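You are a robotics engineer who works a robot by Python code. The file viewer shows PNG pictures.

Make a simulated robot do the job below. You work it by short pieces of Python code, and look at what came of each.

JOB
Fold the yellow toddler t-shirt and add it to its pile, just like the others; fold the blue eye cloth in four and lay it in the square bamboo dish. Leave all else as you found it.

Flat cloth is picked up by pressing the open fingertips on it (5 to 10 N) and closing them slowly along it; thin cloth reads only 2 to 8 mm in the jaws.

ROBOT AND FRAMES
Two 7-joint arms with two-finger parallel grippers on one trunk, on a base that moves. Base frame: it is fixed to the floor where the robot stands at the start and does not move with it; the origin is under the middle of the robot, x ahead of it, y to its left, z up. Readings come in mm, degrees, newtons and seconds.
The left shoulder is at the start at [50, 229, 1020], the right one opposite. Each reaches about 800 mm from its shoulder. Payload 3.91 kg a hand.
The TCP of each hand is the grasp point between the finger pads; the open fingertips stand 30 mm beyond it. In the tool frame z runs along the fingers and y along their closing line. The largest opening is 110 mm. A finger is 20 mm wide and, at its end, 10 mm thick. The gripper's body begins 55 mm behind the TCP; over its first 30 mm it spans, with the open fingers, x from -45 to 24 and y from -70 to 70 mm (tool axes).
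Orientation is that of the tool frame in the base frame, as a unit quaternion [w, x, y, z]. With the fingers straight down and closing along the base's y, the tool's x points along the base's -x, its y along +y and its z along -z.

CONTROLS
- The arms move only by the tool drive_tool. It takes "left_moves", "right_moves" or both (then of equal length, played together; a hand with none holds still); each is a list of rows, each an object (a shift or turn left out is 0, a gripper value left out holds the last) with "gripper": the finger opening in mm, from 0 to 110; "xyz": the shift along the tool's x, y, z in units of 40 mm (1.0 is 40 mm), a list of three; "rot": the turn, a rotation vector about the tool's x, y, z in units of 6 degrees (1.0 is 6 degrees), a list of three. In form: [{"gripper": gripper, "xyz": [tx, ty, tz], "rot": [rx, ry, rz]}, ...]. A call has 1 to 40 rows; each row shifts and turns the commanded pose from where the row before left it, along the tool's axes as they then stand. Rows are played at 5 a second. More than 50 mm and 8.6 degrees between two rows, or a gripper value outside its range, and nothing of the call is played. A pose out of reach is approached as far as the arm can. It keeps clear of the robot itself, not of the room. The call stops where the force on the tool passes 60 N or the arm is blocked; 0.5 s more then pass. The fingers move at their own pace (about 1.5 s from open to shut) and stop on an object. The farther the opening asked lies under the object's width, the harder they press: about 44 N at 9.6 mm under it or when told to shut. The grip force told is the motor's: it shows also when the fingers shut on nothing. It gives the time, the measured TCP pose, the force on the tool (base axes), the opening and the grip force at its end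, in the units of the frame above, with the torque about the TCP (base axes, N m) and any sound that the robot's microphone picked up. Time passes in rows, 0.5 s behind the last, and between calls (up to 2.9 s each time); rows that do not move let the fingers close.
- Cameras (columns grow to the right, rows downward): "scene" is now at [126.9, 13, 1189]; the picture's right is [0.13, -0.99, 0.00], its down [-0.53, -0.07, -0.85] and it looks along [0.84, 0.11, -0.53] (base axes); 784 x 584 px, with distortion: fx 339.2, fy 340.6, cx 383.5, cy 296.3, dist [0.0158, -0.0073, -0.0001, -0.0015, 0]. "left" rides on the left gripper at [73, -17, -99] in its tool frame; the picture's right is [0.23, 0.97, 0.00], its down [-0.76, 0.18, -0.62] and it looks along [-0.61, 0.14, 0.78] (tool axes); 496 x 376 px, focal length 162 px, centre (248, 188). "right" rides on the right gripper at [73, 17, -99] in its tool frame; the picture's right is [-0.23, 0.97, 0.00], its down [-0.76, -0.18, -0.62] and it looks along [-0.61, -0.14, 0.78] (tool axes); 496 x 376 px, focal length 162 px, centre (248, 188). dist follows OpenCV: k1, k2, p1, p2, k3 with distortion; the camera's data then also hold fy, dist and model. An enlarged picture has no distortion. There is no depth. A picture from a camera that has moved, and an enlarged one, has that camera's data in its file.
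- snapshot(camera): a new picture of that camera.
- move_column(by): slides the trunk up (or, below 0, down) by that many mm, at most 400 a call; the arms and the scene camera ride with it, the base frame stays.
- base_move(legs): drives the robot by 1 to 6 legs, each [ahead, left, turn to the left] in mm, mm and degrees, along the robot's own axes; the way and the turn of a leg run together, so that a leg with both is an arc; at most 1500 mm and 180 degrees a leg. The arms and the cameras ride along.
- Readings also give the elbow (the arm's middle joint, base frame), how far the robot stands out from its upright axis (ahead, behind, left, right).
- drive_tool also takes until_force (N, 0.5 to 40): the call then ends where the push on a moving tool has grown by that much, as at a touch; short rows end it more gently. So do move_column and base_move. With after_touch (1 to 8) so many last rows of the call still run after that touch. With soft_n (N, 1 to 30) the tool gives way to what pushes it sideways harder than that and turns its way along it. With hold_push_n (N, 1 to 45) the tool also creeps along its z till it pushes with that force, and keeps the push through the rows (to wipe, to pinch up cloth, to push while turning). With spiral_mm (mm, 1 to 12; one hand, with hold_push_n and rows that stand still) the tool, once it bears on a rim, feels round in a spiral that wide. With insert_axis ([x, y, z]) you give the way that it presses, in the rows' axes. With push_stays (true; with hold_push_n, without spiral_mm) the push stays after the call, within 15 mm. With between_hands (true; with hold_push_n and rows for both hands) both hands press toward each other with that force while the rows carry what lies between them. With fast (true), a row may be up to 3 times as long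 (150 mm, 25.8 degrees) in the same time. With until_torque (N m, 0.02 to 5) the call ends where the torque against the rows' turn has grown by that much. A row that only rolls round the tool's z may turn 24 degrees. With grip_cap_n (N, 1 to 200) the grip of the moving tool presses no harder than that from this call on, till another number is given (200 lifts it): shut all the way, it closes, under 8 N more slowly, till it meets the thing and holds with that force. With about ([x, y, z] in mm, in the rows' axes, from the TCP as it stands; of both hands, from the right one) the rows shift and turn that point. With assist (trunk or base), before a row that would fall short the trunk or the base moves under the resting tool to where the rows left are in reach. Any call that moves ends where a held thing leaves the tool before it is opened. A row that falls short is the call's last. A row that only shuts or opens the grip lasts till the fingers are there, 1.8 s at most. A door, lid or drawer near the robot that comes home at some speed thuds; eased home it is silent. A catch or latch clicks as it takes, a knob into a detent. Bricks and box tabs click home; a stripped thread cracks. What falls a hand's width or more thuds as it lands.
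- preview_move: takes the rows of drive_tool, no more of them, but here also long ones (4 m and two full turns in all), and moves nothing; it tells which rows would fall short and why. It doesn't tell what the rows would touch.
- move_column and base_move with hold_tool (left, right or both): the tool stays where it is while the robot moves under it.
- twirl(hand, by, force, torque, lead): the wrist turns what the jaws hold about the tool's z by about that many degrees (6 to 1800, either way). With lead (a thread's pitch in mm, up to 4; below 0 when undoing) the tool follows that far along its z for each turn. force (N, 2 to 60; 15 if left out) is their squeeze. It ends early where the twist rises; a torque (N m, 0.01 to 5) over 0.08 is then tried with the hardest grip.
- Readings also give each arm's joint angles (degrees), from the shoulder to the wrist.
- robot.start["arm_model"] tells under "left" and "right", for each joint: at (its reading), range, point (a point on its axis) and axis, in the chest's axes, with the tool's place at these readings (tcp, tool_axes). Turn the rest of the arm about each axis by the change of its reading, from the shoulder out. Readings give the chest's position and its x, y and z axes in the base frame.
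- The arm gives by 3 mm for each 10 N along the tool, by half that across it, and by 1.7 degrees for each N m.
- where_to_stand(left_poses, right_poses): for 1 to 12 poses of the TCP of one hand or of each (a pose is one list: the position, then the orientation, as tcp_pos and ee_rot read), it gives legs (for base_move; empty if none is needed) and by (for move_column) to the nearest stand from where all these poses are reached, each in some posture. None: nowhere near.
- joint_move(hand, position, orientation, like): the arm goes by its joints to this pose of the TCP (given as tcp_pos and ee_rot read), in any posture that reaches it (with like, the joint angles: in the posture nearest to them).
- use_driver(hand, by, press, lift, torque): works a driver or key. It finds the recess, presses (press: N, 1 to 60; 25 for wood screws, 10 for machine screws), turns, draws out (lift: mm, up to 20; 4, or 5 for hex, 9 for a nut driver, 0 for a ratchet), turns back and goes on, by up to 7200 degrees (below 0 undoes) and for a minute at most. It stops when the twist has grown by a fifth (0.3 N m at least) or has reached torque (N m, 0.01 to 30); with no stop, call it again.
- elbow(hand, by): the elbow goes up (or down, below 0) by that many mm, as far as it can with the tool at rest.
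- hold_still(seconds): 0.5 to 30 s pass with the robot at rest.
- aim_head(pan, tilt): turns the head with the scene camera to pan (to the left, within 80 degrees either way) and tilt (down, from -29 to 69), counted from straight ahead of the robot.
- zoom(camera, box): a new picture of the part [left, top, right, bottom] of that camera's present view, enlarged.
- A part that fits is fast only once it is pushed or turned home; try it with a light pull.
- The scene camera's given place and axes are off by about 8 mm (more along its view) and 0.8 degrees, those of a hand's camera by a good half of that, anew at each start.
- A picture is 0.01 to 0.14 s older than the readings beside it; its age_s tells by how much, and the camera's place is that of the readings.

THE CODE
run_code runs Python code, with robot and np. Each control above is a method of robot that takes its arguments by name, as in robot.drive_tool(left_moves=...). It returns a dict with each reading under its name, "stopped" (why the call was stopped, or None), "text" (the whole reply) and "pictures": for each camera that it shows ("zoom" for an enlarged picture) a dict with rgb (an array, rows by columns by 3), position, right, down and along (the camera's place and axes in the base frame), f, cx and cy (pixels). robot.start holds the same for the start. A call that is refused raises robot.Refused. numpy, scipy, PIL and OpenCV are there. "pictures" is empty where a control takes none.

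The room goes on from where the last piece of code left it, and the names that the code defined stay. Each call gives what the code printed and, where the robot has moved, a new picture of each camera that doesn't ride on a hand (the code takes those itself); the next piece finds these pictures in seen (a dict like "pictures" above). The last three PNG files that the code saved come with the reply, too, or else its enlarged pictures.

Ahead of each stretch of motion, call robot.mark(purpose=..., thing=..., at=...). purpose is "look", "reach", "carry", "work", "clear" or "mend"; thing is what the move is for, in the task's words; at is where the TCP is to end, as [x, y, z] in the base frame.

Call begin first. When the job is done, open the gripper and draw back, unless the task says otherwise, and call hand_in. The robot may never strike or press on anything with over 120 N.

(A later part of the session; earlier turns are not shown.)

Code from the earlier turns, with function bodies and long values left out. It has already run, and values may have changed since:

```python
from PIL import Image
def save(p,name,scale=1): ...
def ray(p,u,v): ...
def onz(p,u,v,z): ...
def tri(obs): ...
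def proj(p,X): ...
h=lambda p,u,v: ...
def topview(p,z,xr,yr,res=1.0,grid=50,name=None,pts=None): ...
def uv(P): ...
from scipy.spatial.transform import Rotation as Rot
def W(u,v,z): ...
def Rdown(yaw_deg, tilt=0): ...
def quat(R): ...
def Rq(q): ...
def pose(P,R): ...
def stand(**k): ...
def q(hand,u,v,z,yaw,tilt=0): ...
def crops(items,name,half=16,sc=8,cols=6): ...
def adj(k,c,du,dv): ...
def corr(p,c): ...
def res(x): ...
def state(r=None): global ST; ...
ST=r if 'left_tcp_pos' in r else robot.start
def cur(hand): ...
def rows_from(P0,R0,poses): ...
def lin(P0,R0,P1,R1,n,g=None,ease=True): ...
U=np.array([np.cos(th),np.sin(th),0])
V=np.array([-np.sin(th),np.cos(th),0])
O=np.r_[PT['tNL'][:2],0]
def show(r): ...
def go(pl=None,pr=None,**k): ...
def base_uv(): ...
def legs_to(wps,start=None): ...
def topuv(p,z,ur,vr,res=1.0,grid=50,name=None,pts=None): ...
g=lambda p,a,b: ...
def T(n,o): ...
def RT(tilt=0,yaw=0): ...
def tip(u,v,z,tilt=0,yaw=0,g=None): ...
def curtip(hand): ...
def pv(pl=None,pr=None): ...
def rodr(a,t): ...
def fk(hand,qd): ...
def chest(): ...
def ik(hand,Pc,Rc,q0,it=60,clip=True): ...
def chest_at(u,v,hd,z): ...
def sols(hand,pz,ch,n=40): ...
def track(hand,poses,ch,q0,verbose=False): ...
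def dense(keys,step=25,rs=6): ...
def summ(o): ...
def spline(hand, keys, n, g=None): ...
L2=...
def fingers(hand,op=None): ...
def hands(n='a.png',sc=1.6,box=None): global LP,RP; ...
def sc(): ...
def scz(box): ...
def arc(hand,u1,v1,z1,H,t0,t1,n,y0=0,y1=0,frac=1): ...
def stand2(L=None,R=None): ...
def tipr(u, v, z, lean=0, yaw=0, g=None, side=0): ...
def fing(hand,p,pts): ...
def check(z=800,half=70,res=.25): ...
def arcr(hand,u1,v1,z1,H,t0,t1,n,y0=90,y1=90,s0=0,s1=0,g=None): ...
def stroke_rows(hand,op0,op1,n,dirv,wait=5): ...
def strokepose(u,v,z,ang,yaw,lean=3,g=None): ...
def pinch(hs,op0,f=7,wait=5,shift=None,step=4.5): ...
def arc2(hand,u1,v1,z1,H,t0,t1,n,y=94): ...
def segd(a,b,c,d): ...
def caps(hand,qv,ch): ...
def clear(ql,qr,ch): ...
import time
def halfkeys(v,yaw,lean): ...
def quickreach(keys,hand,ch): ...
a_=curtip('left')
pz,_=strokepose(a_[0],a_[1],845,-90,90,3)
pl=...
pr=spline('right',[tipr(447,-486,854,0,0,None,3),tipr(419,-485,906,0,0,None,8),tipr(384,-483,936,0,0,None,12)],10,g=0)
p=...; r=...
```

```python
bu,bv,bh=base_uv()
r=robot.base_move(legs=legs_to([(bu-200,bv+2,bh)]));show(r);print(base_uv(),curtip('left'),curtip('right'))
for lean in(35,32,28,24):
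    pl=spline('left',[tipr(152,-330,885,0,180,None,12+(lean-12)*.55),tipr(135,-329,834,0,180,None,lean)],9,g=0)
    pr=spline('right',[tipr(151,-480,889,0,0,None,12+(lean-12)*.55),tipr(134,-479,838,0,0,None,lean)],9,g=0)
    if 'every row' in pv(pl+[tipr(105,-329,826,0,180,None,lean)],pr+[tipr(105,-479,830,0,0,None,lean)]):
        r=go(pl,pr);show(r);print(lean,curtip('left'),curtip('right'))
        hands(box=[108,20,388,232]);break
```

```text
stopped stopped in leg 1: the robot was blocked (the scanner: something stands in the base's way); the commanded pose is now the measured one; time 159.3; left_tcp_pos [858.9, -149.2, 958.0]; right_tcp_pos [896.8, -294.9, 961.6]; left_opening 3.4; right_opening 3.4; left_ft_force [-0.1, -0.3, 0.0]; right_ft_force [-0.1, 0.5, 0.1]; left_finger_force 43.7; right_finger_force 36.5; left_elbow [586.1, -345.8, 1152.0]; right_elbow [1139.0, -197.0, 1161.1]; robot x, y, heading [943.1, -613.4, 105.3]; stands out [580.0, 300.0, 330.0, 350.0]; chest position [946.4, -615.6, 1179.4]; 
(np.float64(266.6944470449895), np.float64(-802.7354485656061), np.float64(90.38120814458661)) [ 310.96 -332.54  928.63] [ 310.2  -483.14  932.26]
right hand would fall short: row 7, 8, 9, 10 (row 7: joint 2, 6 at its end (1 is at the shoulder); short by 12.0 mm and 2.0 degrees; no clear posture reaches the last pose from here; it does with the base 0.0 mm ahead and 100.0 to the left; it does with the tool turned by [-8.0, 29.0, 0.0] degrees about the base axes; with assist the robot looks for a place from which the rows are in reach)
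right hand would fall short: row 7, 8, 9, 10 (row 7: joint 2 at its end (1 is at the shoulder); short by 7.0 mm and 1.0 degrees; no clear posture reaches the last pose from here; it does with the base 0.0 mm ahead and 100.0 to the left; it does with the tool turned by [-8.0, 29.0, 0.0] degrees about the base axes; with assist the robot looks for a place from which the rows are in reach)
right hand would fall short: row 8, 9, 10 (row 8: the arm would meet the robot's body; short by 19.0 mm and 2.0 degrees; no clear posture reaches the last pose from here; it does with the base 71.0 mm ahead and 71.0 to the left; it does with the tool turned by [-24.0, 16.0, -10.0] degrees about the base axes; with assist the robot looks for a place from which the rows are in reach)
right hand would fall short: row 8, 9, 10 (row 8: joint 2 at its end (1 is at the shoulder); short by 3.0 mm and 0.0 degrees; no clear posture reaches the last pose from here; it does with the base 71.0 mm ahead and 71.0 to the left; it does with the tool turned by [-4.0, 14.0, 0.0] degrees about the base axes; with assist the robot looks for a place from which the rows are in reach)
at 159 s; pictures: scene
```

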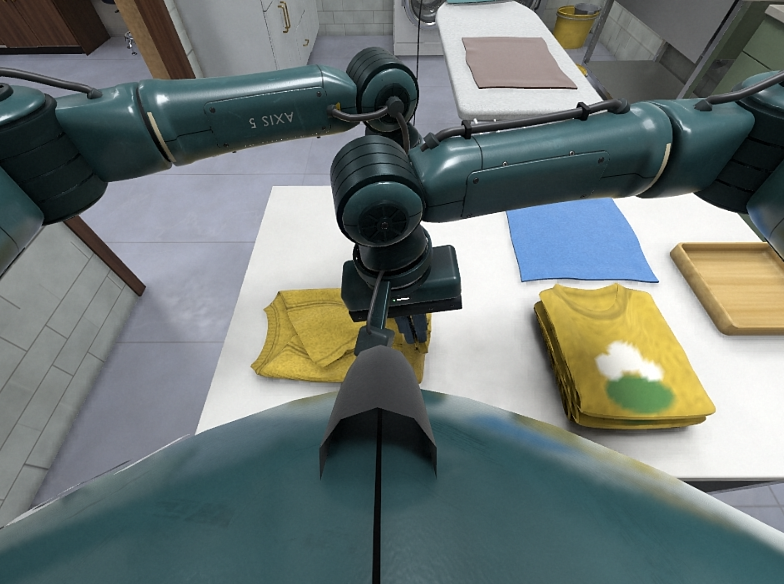

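```python
ql,qr=ST['left_joint angles'],ST['right_joint angles'];print(ql,qr)
def endpath(hand,lean,tl):
    v,y=(-329,180) if hand=='left' else (-479,0)
    return dense([tipr(230,v,940,tl*.4,y,None,12+(lean-12)*.3),tipr(152,v,887,tl*.8,y,None,12+(lean-12)*.7),tipr(112,v,828,tl,y,None,lean)],45,9)
t0=time.time()
for (bu,bv,hd,z) in[(267,-803,90,1180),(267,-803,90,1240),(267,-803,100,1220),(267,-803,108,1220),(200,-862,90,1180),(145,-885,90,1180),(145,-885,90,1130),(100,-898,90,1160)]:
    ch=chest_at(bu,bv,hd,z)
    for lean in(22,33):
        for tl,tr in((0,0),(-10,12)):
            a2=track('left',endpath('left',lean,tl),ch,ql);b2=track('right',endpath('right',lean,tr),ch,qr)
            print((bu,bv,hd,z),lean,(tl,tr),'L',round(max(x[0] for x in a2),2),round(a2[-1][1]),'R',round(max(x[0] for x in b2),2),round(b2[-1][1]),b2[-1][2],'clr',np.round(clear(a2[-1][3],b2[-1][3],ch)))
print(time.time()-t0)
```

```text
[84.9, 12.3, -89.5, 83.1, -90.9, 77.7, 69.8] [86.8, 16.4, -93.1, 115.6, 87.7, -99.5, 99.9]
(267, -803, 90, 1180) 22 (0, 0) L 0.0 51 R 0.31 0 2 clr [ 10. 121.]
(267, -803, 90, 1180) 22 (-10, 12) L 0.0 45 R 0.28 0 2 clr [ 55. 107.]
(267, -803, 90, 1180) 33 (0, 0) L 0.0 54 R 0.71 0 2 clr [-26. 112.]
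(267, -803, 90, 1180) 33 (-10, 12) L 0.0 49 R 0.65 0 2 clr [ 28. 108.]
(267, -803, 90, 1240) 22 (0, 0) L 0.0 56 R 0.41 0 2 clr [12. 96.]
(267, -803, 90, 1240) 22 (-10, 12) L 0.0 50 R 0.33 0 2 clr [62. 82.]
(267, -803, 90, 1240) 33 (0, 0) L 0.0 61 R 0.68 0 2 clr [-22.  88.]
(267, -803, 90, 1240) 33 (-10, 12) L 0.0 52 R 0.79 0 2 clr [39. 74.]
(267, -803, 100, 1220) 22 (0, 0) L 0.0 52 R 0.0 3 2 clr [ -2. 138.]
(267, -803, 100, 1220) 22 (-10, 12) L 0.0 44 R 0.0 2 2 clr [ 31. 123.]
(267, -803, 100, 1220) 33 (0, 0) L 0.0 55 R 0.27 0 2 clr [ -6. 112.]
(267, -803, 100, 1220) 33 (-10, 12) L 0.0 46 R 0.24 0 2 clr [ 21. 106.]
(267, -803, 108, 1220) 22 (0, 0) L 0.0 39 R 0.0 12 2 clr [-14. 157.]
(267, -803, 108, 1220) 22 (-10, 12) L 0.0 32 R 0.0 10 2 clr [ 10. 145.]
(267, -803, 108, 1220) 33 (0, 0) L 0.0 42 R 0.0 3 2 clr [-25. 144.]
(267, -803, 108, 1220) 33 (-10, 12) L 0.0 35 R 0.0 2 2 clr [ -7. 135.]
(200, -862, 90, 1180) 22 (0, 0) L 0.0 52 R 0.0 4 2 clr [  5. 154.]
(200, -862, 90, 1180) 22 (-10, 12) L 0.0 42 R 0.0 5 2 clr [ 40. 143.]
(200, -862, 90, 1180) 33 (0, 0) L 0.0 55 R 0.17 0 2 clr [  1. 129.]
(200, -862, 90, 1180) 33 (-10, 12) L 0.0 46 R 0.09 0 2 clr [ 27. 127.]
(145, -885, 90, 1180) 22 (0, 0) L 0.0 42 R 0.0 13 2 clr [  5. 170.]
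(145, -885, 90, 1180) 22 (-10, 12) L 0.0 35 R 0.0 14 2 clr [ 33. 149.]
(145, -885, 90, 1180) 33 (0, 0) L 0.0 46 R 0.0 5 2 clr [ -4. 160.]
(145, -885, 90, 1180) 33 (-10, 12) L 0.0 40 R 0.0 6 2 clr [ 20. 156.]
(145, -885, 90, 1130) 22 (0, 0) L 0.0 44 R 0.0 14 2 clr [  7. 168.]
(145, -885, 90, 1130) 22 (-10, 12) L 0.0 38 R 0.0 14 2 clr [ 37. 145.]
(145, -885, 90, 1130) 33 (0, 0) L 0.0 48 R 0.0 6 2 clr [ -1. 166.]
(145, -885, 90, 1130) 33 (-10, 12) L 0.0 43 R 0.0 6 2 clr [ 24. 154.]
(100, -898, 90, 1160) 22 (0, 0) L 0.0 34 R 0.0 21 2 clr [  4. 173.]
(100, -898, 90, 1160) 22 (-10, 12) L 0.97 0 R 0.0 21 2 clr [-35. 142.]
(100, -898, 90, 1160) 33 (0, 0) L 0.0 39 R 0.0 13 2 clr [ -2. 177.]
(100, -898, 90, 1160) 33 (-10, 12) L 0.0 31 R 0.0 13 2 clr [ 18. 158.]
1.8751535415649414
at 159 s; pictures: none, as the robot has not moved
```

```python
pl=spline('left',[tipr(268,-331,940,0,180,None,14),tipr(220,-330,934,0,180,None,17)],6,g=0)
pr=spline('right',[tipr(267,-481,944,3,0,None,14),tipr(219,-480,938,6,0,None,16)],6,g=0)
if 'every row' in pv(pl,pr):
    r=go(pl,pr);show(r)
    bu,bv,bh=base_uv()
    r=robot.base_move(legs=legs_to([(235,-858,bh),(142,-893,bh)]),hold_tool='both');show(r);print(base_uv(),curtip('left'),curtip('right'))
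    if not r['stopped']:
      for lean in(34,30,26,22):
        pl=spline('left',[tipr(160,-330,888,-6,180,None,17+(lean-17)*.55),tipr(137,-329,834,-10,180,None,lean)],9,g=0)
        pr=spline('right',[tipr(159,-480,892,10,0,None,16+(lean-16)*.55),tipr(136,-479,838,12,0,None,lean)],9,g=0)
        if 'every row' in pv(pl+[tipr(105,-329,826,-10,180,None,lean)],pr+[tipr(105,-479,830,12,0,None,lean)]):
            r=go(pl,pr);show(r);print(lean,curtip('left'),curtip('right'));break
    hands(box=[88,0,408,242])
```

```text
every row is in reach
stopped None; time 161.0; left_tcp_pos [767.9, -170.8, 962.9]; right_tcp_pos [806.7, -319.2, 966.4]; left_opening 3.4; right_opening 3.4; left_ft_force [0.1, -0.1, 0.1]; right_ft_force [-0.3, 0.9, 0.1]; left_finger_force 44.3; right_finger_force 36.8; left_elbow [504.1, -400.1, 1146.0]; right_elbow [1029.9, -221.0, 1184.9]; robot x, y, heading [943.1, -613.4, 105.3]; stands out [580.0, 300.0, 430.0, 300.0]; chest position [946.4, -615.6, 1179.5]; 
stopped None; time 165.2; left_tcp_pos [766.7, -171.1, 962.5]; right_tcp_pos [805.9, -318.7, 966.5]; left_opening 3.4; right_opening 3.4; left_ft_force [-0.1, 0.0, 0.1]; right_ft_force [-0.1, 0.4, 0.4]; left_finger_force 44.2; right_finger_force 37.0; left_elbow [560.1, -445.1, 1150.0]; right_elbow [1057.1, -316.9, 1193.1]; robot x, y, heading [848.1, -737.5, 105.6]; stands out [670.0, 300.0, 300.0, 360.0]; chest position [848.4, -736.3, 1179.3]; 
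(np.float64(142.94722458034602), np.float64(-898.194523211687), np.float64(90.6812081445866)) [ 218.96 -329.87  933.83] [ 218.08 -479.58  937.78]
every row is in reach
stopped None; time 167.5; left_tcp_pos [678.0, -189.4, 858.7]; right_tcp_pos [719.1, -343.8, 862.7]; left_opening 3.4; right_opening 3.4; left_ft_force [0.3, -0.2, 0.4]; right_ft_force [0.2, 0.3, 0.5]; left_finger_force 44.1; right_finger_force 37.2; left_elbow [506.1, -478.9, 1073.1]; right_elbow [900.0, -363.0, 1131.1]; robot x, y, heading [848.1, -737.5, 105.6]; stands out [690.0, 300.0, 330.0, 300.0]; chest position [848.9, -736.5, 1180.5]; 
34 [ 136.52 -329.    834.23] [ 136.42 -479.31  838.38]
at 168 s; pictures: scene, a.png
```

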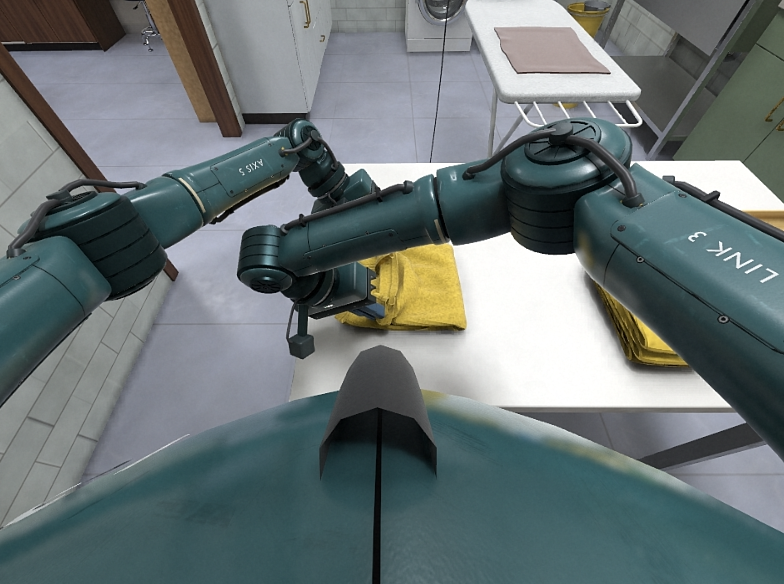

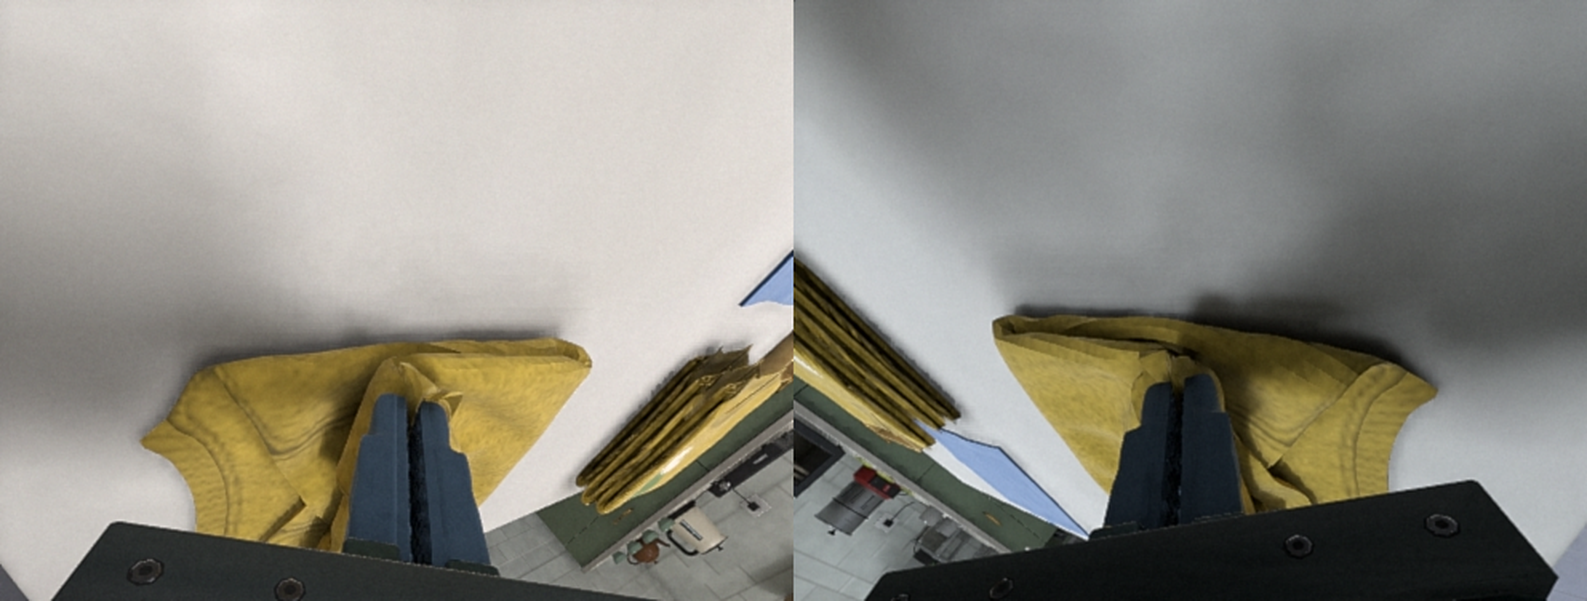

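```python
Lc,Rc=corr(LP,'L'),corr(RP,'R')
for n,(a,b,z) in dict(shoulder=(197,372,803),collar=(141,441,801),fold=(592,362,808)).items(): print('L',n,uv(onz(Lc,a/1.6,b/1.6,z)))
for n,(a,b,z) in dict(shoulder=(1395-794,366,806),collar=(1437-794,392,804),fold=(993-794,325,811)).items(): print('R',n,uv(onz(Rc,a/1.6,b/1.6,z)))
p=scz([320,225,500,360]);save(p,'b.png',1.5);topuv(p,808,(0,360),(-560,-280),0.4,20,'top.png');
hands(box=[188,120,308,211])
```

```text
L shoulder [  71.89 -328.    803.  ]
L collar [  53.91 -356.93  801.  ]
L fold [ 304.87 -337.73  808.  ]
R shoulder [  74.8  -471.82  806.  ]
R collar [  62.32 -460.42  804.  ]
R fold [ 287.69 -488.16  811.  ]
at 170 s; pictures: b.png, top.png, a.png
```

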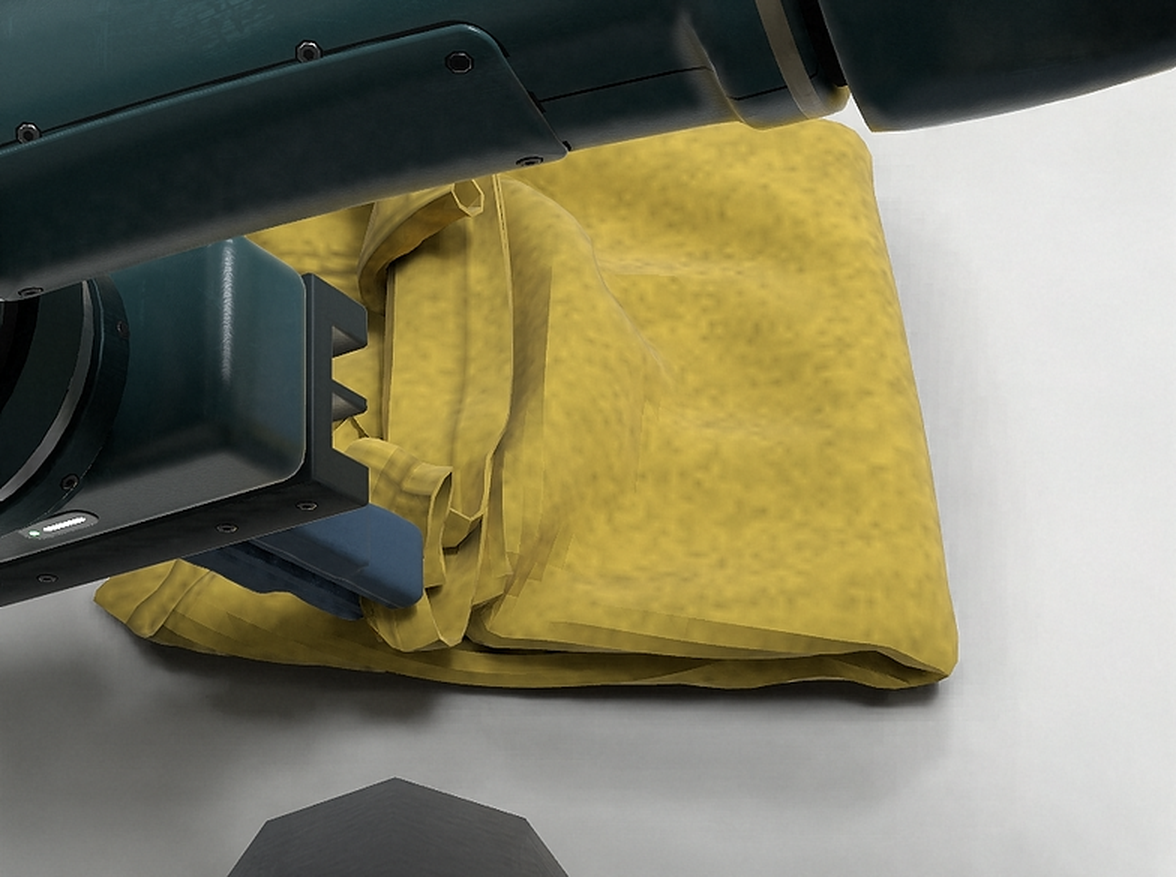

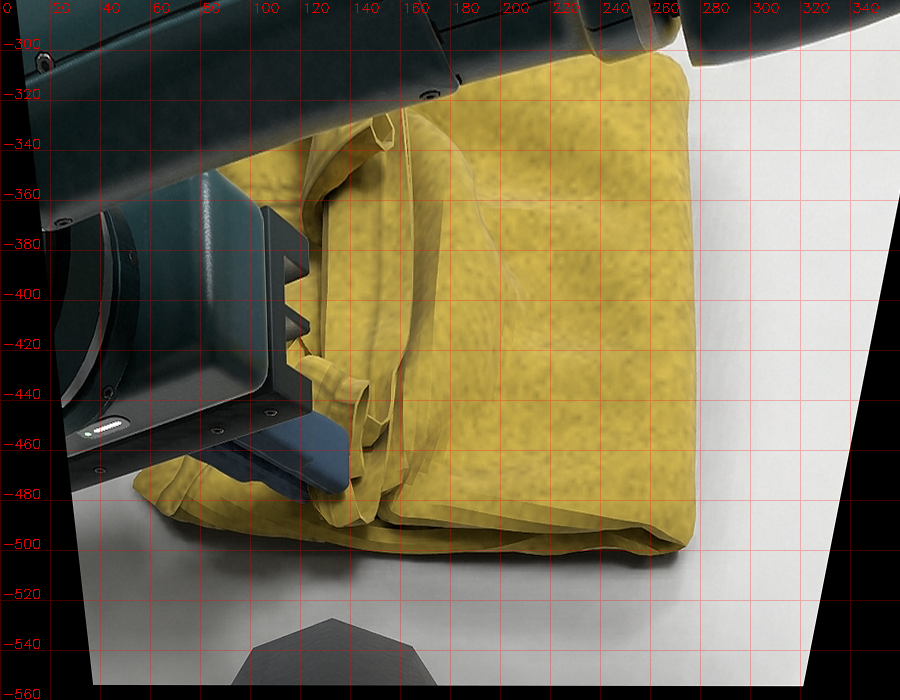

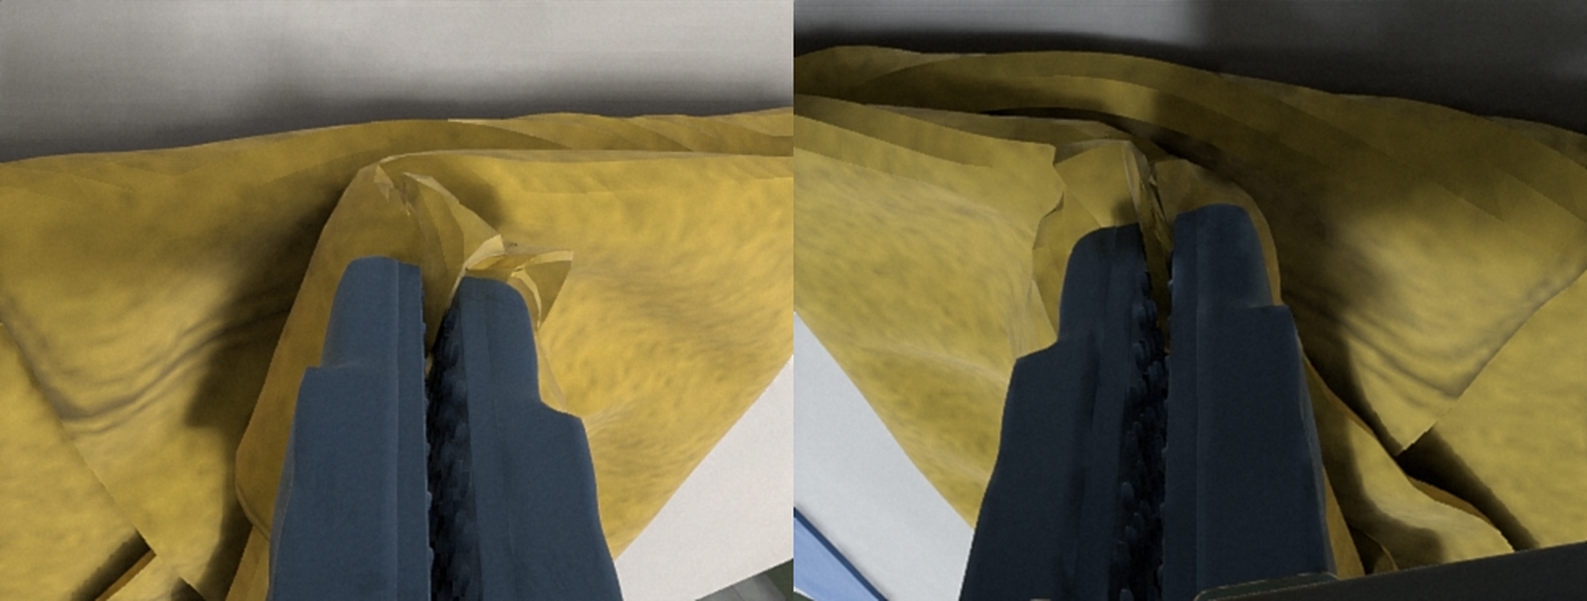

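```python
def both(fn): return fn(-329,180,-10,0),fn(-479,0,12,4)
pl,pr=both(lambda v,y,t,dz:[tipr(133,v,831+dz,t,y,0,34),tipr(130,v,828+dz,t,y,0,34),tipr(129,v,829+dz,t,y,11,34),tipr(127,v,830+dz,t,y,18,33),tipr(119,v,832+dz,t,y,23,31),tipr(105,v,836+dz,t,y,None,27),tipr(92,v,848+dz,t,y,None,22),tipr(90,v,868+dz,t,y,None,16),tipr(108,v,886+dz,t,y,12,10),tipr(145,v,892+dz,t,y,None,4),tipr(178,v,888+dz,t,y,None,0),tipr(190,v,884+dz,t,y,None,-2)])
if 'every row' in pv(pl,pr):
    robot.mark(purpose='clear',thing='hem of the yellow t-shirt',at=list(pr[-1][0]))
    r=go(pl,pr);show(r);print(curtip('left'),curtip('right'))
    hands(box=[88,20,408,262])
    a=topuv(corr(LP,'L'),815,(20,320),(-520,-290),0.4,20);b=topuv(corr(RP,'R'),819,(20,320),(-520,-290),0.4,20);Image.fromarray(np.hstack([a,b])).save('top.png')
```

```text
left hand would fall short: row 11, 12 (row 11: the arm is stretched; short by 19.0 mm and 2.0 degrees; no clear posture reaches the last pose from here; it does with the base 100.0 mm ahead and 0.0 to the left; it does with the tool turned by [29.0, 8.0, -1.0] degrees about the base axes; with assist the robot looks for a place from which the rows are in reach)
at 170 s; pictures: scene
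```

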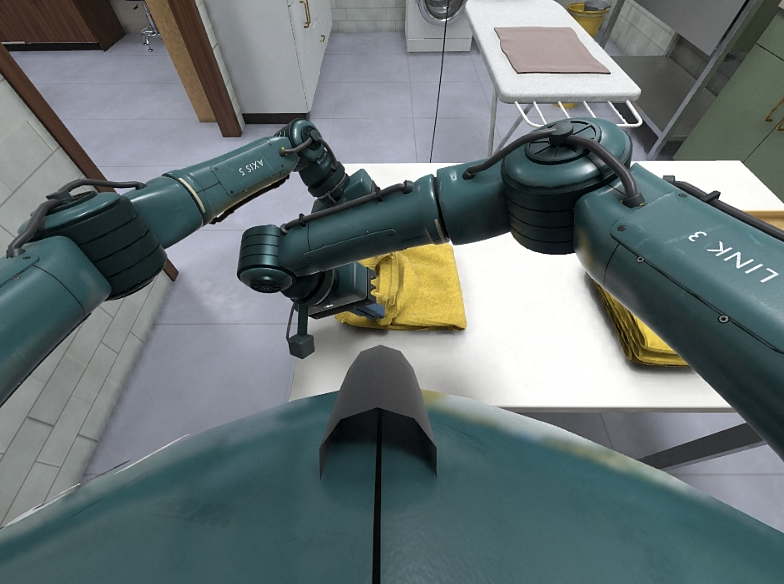

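```python
pl,pr=both(lambda v,y,t,dz:[tipr(133,v,831+dz,t,y,0,34),tipr(130,v,828+dz,t,y,0,34),tipr(129,v,829+dz,t,y,11,34),tipr(127,v,830+dz,t,y,18,33),tipr(119,v,832+dz,t,y,23,31),tipr(105,v,836+dz,t,y,None,27),tipr(92,v,848+dz,t*.9,y,None,22),tipr(84,v-8,868+dz,t*.8,y,None,16),tipr(76,v-28,884+dz,t*.7,y,12,10),tipr(68,v-52,892+dz,t*.6,y,None,5),tipr(62,v-68,894+dz,t*.5,y,None,0)])
if 'every row' in pv(pl,pr):
    robot.mark(purpose='clear',thing='hem of the yellow t-shirt',at=list(pr[-1][0]))
    r=go(pl,pr);show(r)
    robot.mark(purpose='reach',thing='folded yellow t-shirt',at=list(tipr(195,-465,815,0,0)[0]))
    r=robot.base_move(legs=legs_to([(235,-866,90.4),(285,-812,90.4)]));show(r);print(base_uv(),curtip('left'),curtip('right'))
    hands(box=[88,20,408,262])
    a=topuv(corr(LP,'L'),815,(20,320),(-520,-290),0.4,20);b=topuv(corr(RP,'R'),819,(20,320),(-520,-290),0.4,20);Image.fromarray(np.hstack([a,b])).save('top.png')
```

```text
every row is in reach
stopped None; time 172.9; left_tcp_pos [640.8, -271.6, 924.3]; right_tcp_pos [680.3, -421.8, 928.2]; left_opening 11.6; right_opening 11.9; left_ft_force [0.0, 0.2, 0.3]; right_ft_force [-0.1, 0.3, 0.6]; left_finger_force 0.0; right_finger_force 0.0; left_elbow [450.1, -488.0, 1145.0]; right_elbow [965.1, -332.1, 1144.9]; robot x, y, heading [848.1, -737.5, 105.6]; stands out [620.0, 300.0, 380.0, 300.0]; chest position [848.9, -736.5, 1177.1]; 
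stopped None; time 175.3; left_tcp_pos [756.2, -151.4, 924.3]; right_tcp_pos [795.1, -301.8, 928.0]; left_opening 11.6; right_opening 11.9; left_ft_force [0.0, 0.3, 0.1]; right_ft_force [-0.3, 0.4, 0.3]; left_finger_force 0.0; right_finger_force 0.0; left_elbow [563.9, -367.0, 1145.0]; right_elbow [1080.1, -213.8, 1145.2]; robot x, y, heading [962.7, -618.5, 105.1]; stands out [620.0, 300.0, 380.0, 300.0]; chest position [962.2, -616.9, 1177.1]; 
(np.float64(284.32077059910034), np.float64(-812.7095509295183), np.float64(90.1812081445866)) [ 204.94 -310.83  894.42] [ 203.89 -460.46  898.16]
at 175 s; pictures: scene, a.png, top.png
```

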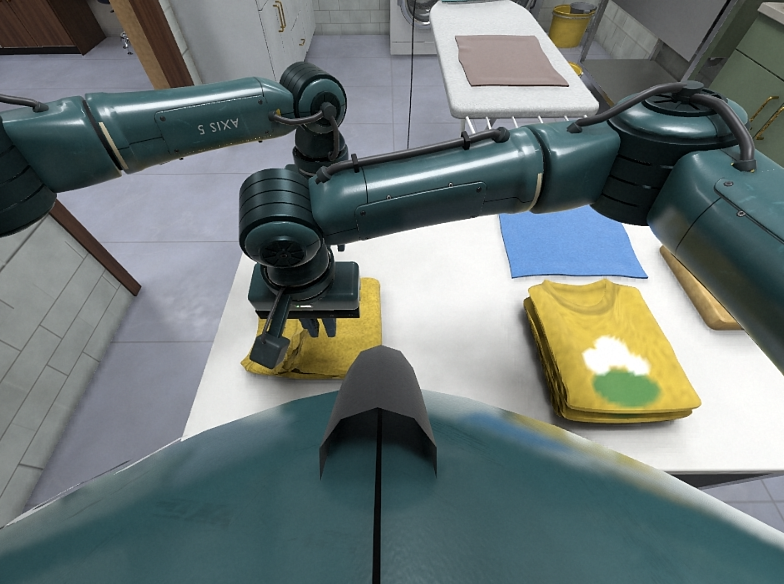

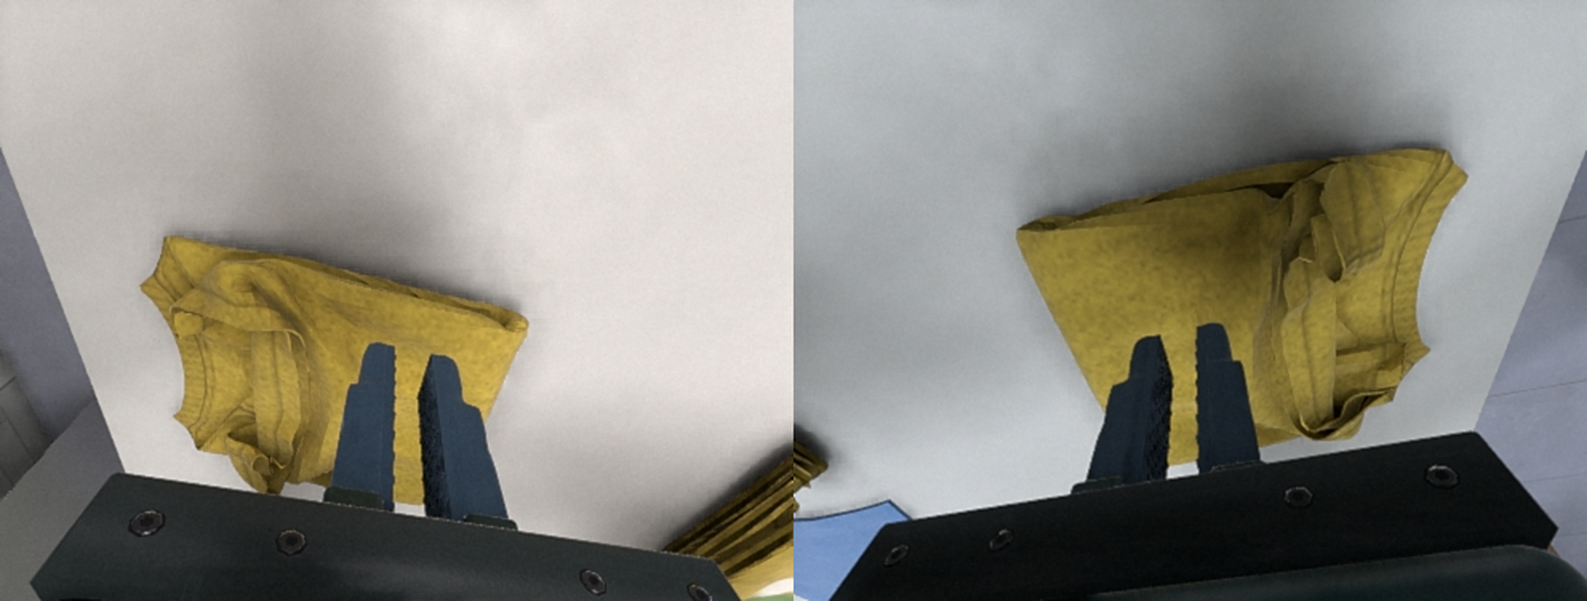

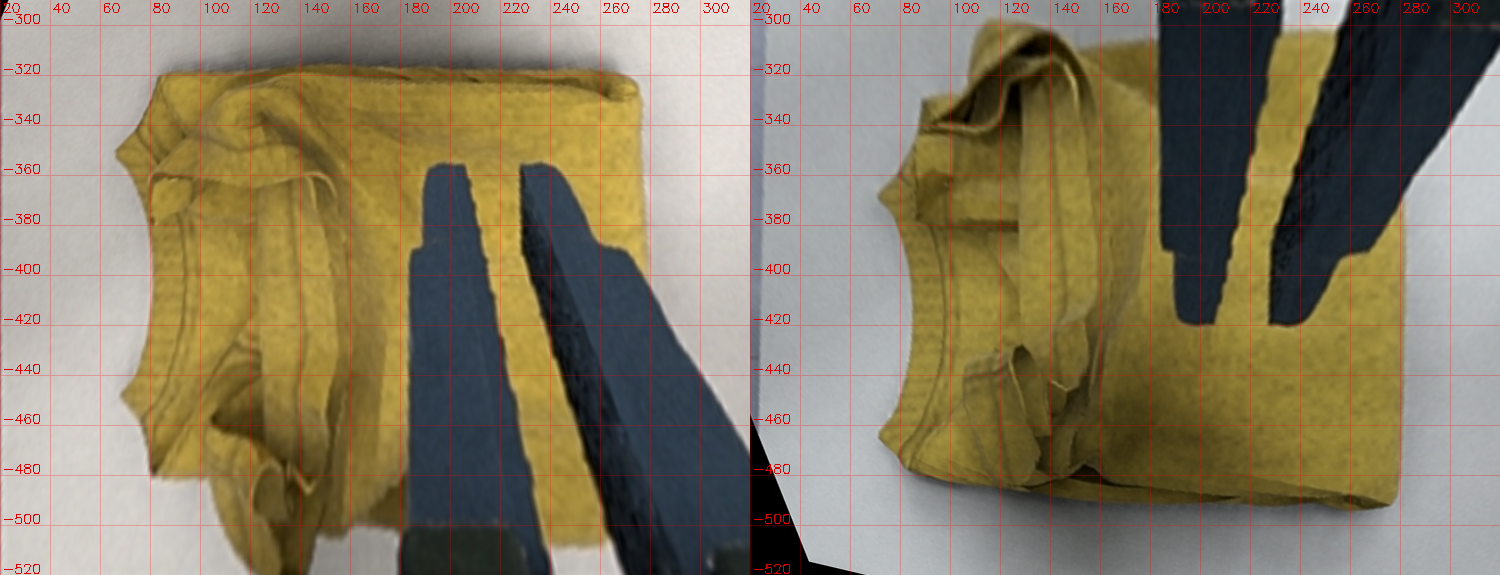

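```python
pl=spline('left',[tipr(192,-350,860,-11,180,None,-2),tipr(190,-357,820,-12,180,None,-3)],7,g=3)
pr=spline('right',[tipr(193,-460,864,11,0,None,-2),tipr(192,-459,824,12,0,None,-3)],7,g=3)
if 'every row' in pv(pl+[tipr(138,-357,808,-12,180,None,-3)],pr+[tipr(140,-459,812,12,0,None,-3)]):
    robot.mark(purpose='work',thing='smooth the hem of the folded yellow t-shirt',at=list(pr[-1][0]))
    r=go(pl,pr);show(r)
    r=robot.drive_tool(left_moves=stroke_rows('left',3,108,14,-U,7),right_moves=stroke_rows('right',3,108,14,-U,7),hold_push_n=5);show(r);print(curtip('left'),curtip('right'))
    hands(box=[88,20,408,262])
```

```text
every row is in reach
stopped None; time 177.5; left_tcp_pos [754.2, -196.5, 849.0]; right_tcp_pos [785.4, -305.7, 852.8]; left_opening 3.4; right_opening 2.0; left_ft_force [-0.4, 0.2, 0.1]; right_ft_force [-0.2, 0.4, 0.5]; left_finger_force 0.1; right_finger_force 0.2; left_elbow [561.2, -376.0, 1107.0]; right_elbow [1072.9, -223.0, 1103.7]; robot x, y, heading [962.9, -618.1, 105.1]; stands out [580.0, 300.0, 390.0, 300.0]; chest position [962.2, -617.0, 1177.1]; 
stopped None; time 182.1; left_tcp_pos [705.7, -212.1, 837.6]; right_tcp_pos [734.9, -317.3, 842.4]; left_opening 108.5; right_opening 108.5; left_ft_force [0.8, 0.7, 4.4]; right_ft_force [1.1, 0.9, 4.5]; left_finger_force 0.2; right_finger_force 0.2; left_elbow [527.9, -402.1, 1104.9]; right_elbow [1028.0, -247.0, 1092.0]; robot x, y, heading [963.0, -618.1, 105.1]; stands out [580.0, 300.0, 430.0, 300.0]; chest position [962.4, -617.8, 1177.2]; 
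[ 139.33 -359.93  808.25] [ 140.29 -456.83  813.08]
at 182 s; pictures: scene, a.png
```

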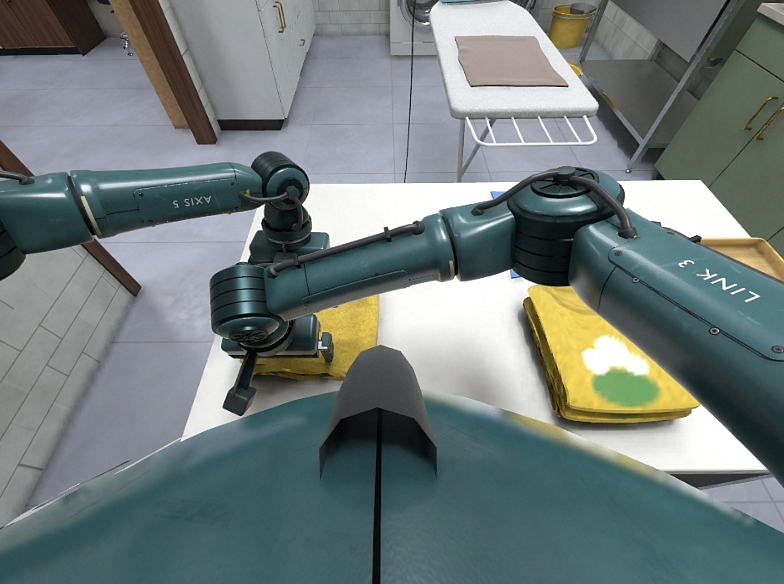

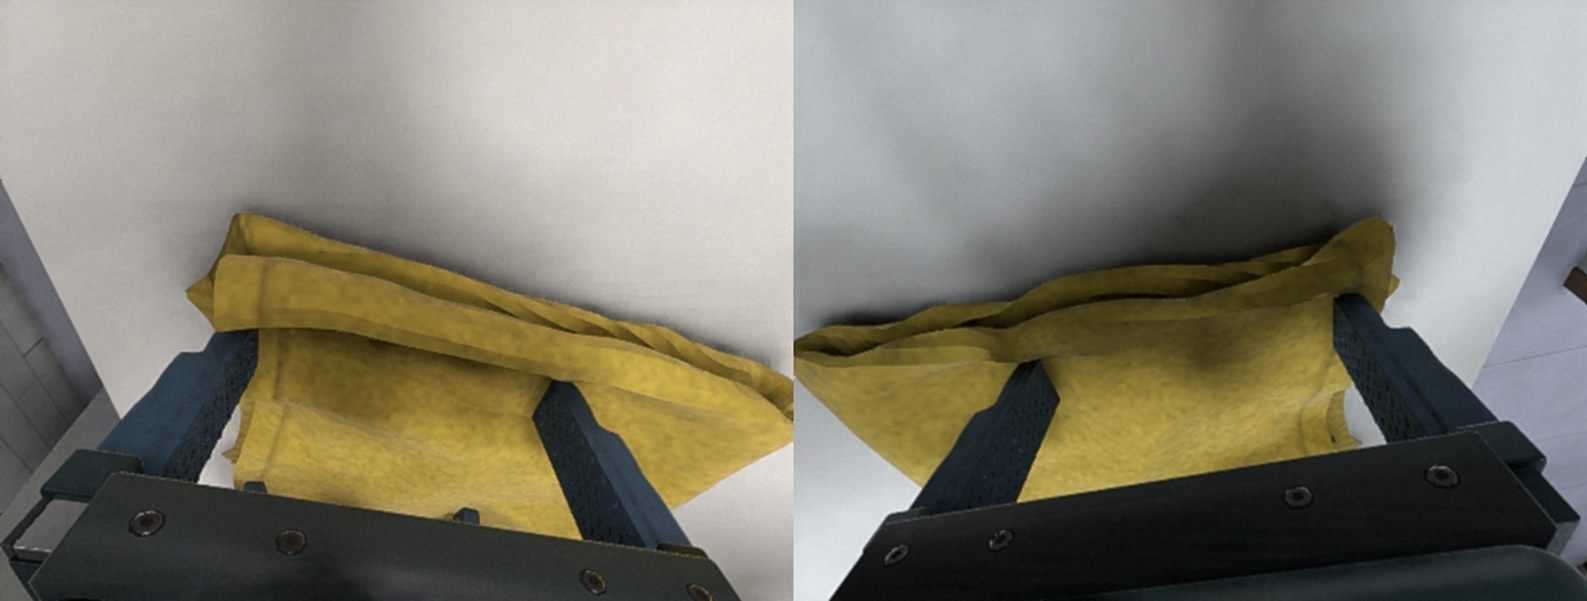

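```python
a_,b_=curtip('left'),curtip('right')
pl=spline('left',[tipr(a_[0],a_[1],840,-12,180,None,-3),tipr(205,-350,868,-9,180,None,-7),tipr(256,-345,852,-7,180,None,-12)],10)
pr=spline('right',[tipr(b_[0],b_[1],845,12,0,None,-3),tipr(206,-464,872,9,0,None,-7),tipr(258,-468,856,7,0,None,-12)],10)
pl=[(p[0],p[1],None if i<2 else 30) for i,p in enumerate(pl)];pr=[(p[0],p[1],None if i<2 else 30) for i,p in enumerate(pr)]
if 'every row' in pv(pl,pr):
    robot.mark(purpose='reach',thing='fold of the folded yellow t-shirt',at=list(tipr(258,-468,812,7,0,None,-12)[0]))
    r=go(pl,pr);show(r);print(curtip('left'),curtip('right'),ST['left_joint angles'],ST['right_joint angles'])
    hands(box=[88,40,408,282])
    a=topuv(corr(LP,'L'),808,(20,320),(-520,-290),0.4,20,pts=[uv(f) for f in fingers('left')]);b=topuv(corr(RP,'R'),812,(20,320),(-520,-290),0.4,20,pts=[uv(f) for f in fingers('right')]);Image.fromarray(np.hstack([a,b])).save('top.png')
    p=scz([210,240,440,410]);save(p,'b.png',1.3)
```

```text
every row is in reach
stopped None; time 184.5; left_tcp_pos [818.5, -169.5, 877.5]; right_tcp_pos [855.2, -293.9, 883.9]; left_opening 29.6; right_opening 29.6; left_ft_force [-0.4, 0.2, -0.2]; right_ft_force [-0.4, -0.2, 0.7]; left_finger_force 0.0; right_finger_force 0.0; left_elbow [636.9, -336.1, 1124.1]; right_elbow [1180.9, -207.0, 1105.0]; robot x, y, heading [962.9, -618.1, 105.2]; stands out [590.0, 300.0, 300.0, 370.0]; chest position [961.9, -617.4, 1176.9]; 
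[ 254.1  -345.59  848.46] [ 257.68 -467.63  854.81] [80.7, 5.7, -98.2, 70.4, -94.3, 92.9, 64.9] [76.5, 20.4, -98.5, 116.6, 63.5, -73.3, 99.0]
at 184 s; pictures: scene, a.png, top.png, b.png
```

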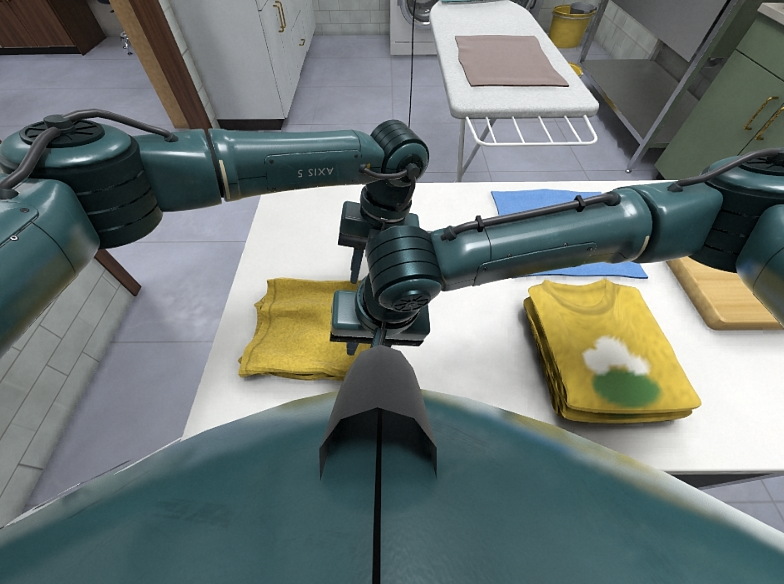

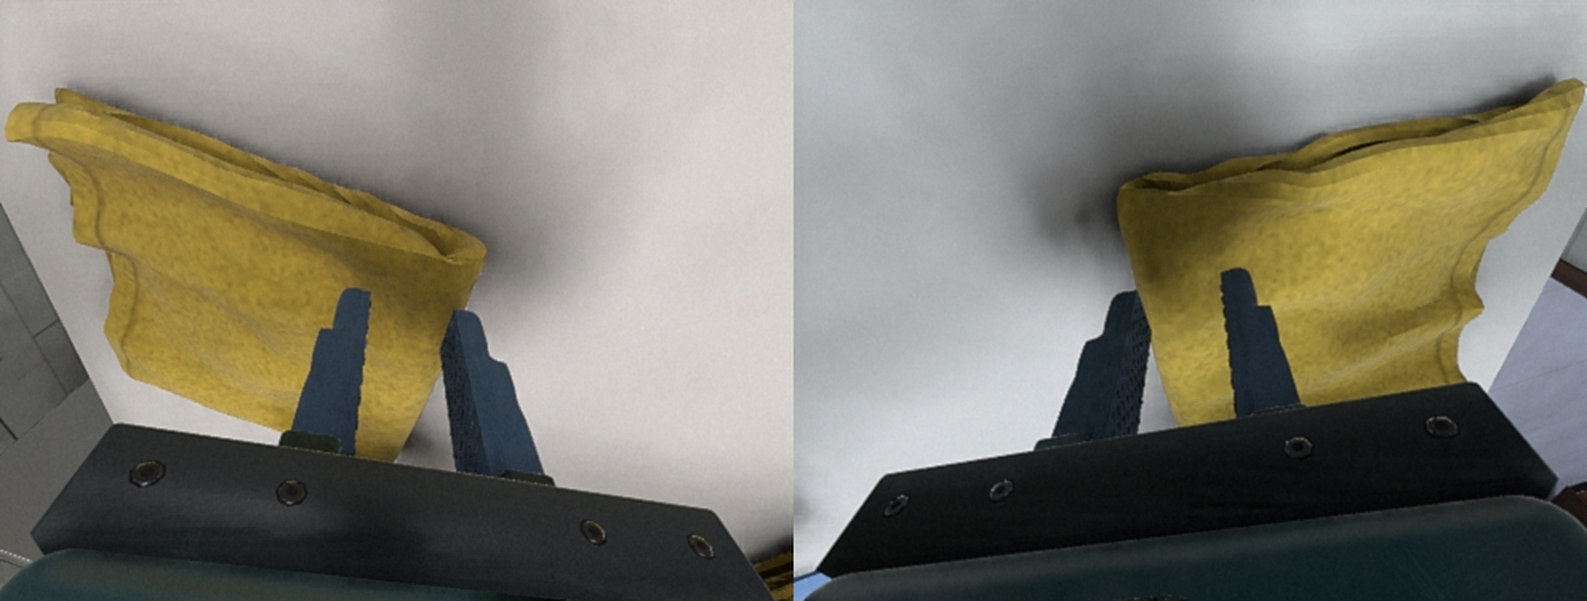

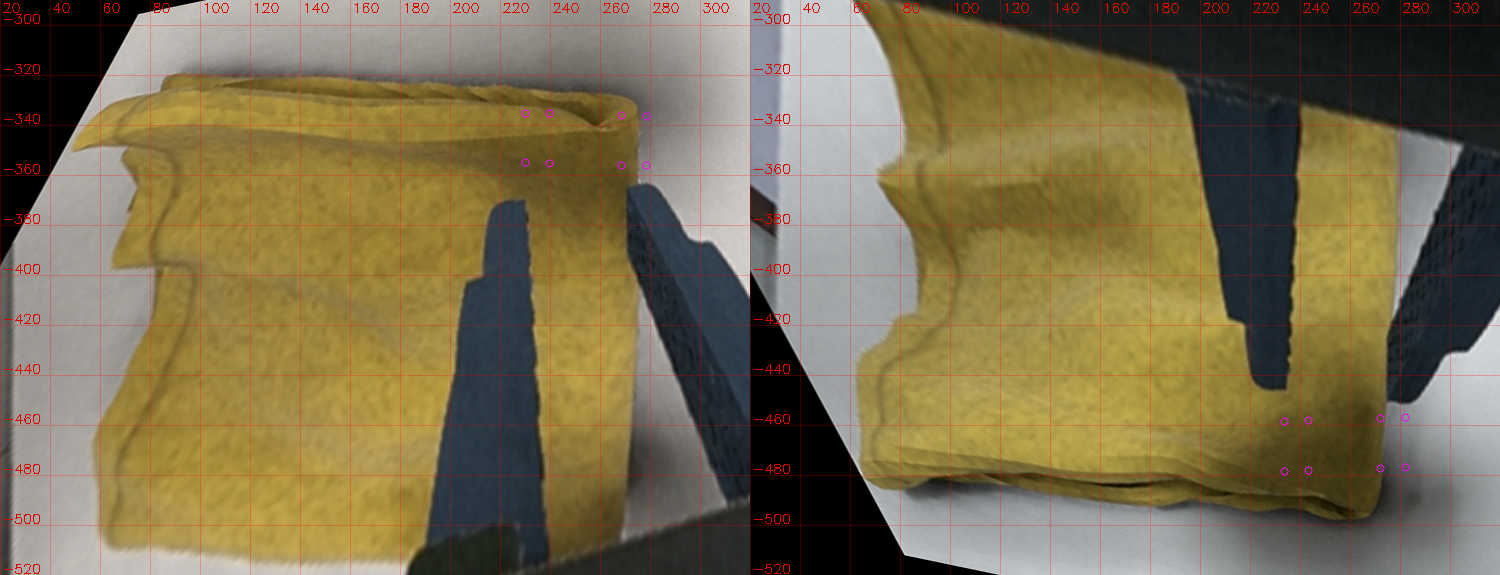

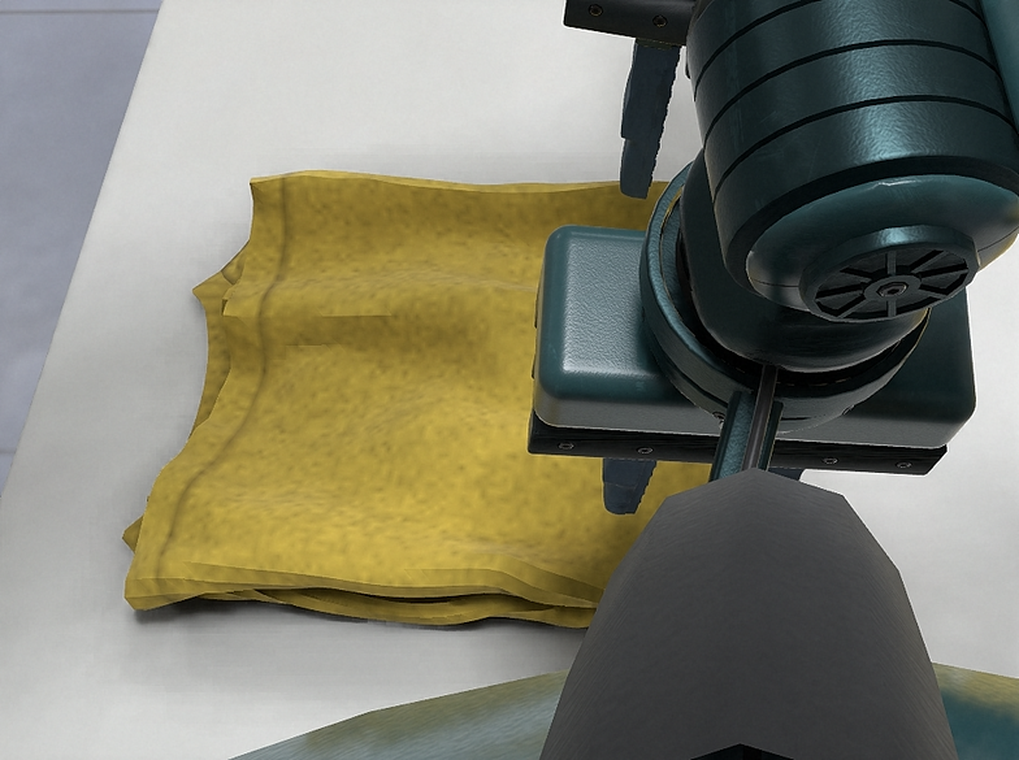

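```python
SEP=118
def pair(u,v,z,rot,lean,vt=7,g=None,sep=None,dz=4):
    # both hands on the spine: rot=0 as at the pick-up, 90 as on the pile; lean>0: fingers point to the free ends
    sep=sep or SEP;Rz=Rot.from_euler('z',rot,degrees=True).as_matrix();out=[]
    for s,y,t,d_ in((1,180,-vt,0),(-1,0,vt,dz)):
        R=Rz@tipr(0,0,0,t,y,None,lean)[1];P=W(u,v,z+d_)+Rz@(V*s*sep/2)
        out.append((P-30*R[:,2],R,g))
    return out
def pairpath(keys,step=35,rs=7,g=None):
    L=[pair(*k,g=g) for k in keys];return dense([x[0] for x in L],step,rs),dense([x[1] for x in L],step,rs)
def pairsmooth(keys,n,g=None,ease=.6,vt=7):
    from scipy.interpolate import PchipInterpolator
    K=np.array(keys,float);d=np.maximum(np.linalg.norm(np.diff(K[:,:3],axis=0),axis=1),4.5*np.abs(np.diff(K[:,3:5],axis=0)).max(1));s=np.r_[0,np.cumsum(d)];s/=s[-1]
    f=PchipInterpolator(s,K);tt=np.arange(1,n+1)/n;tt=(1-ease)*tt+ease*(3*tt**2-2*tt**3);L=[pair(*f(t),vt=vt,g=g) for t in tt]
    return [x[0] for x in L],[x[1] for x in L]
print(uv(O+pair(0,0,0,90,30)[0][1][:,2]),uv(pair(0,0,0,90,30)[0][0]))
```

```text
[ 0.11  0.5  -0.86] [-62.17 -15.    25.79]
at 184 s; pictures: none, as the robot has not moved
```

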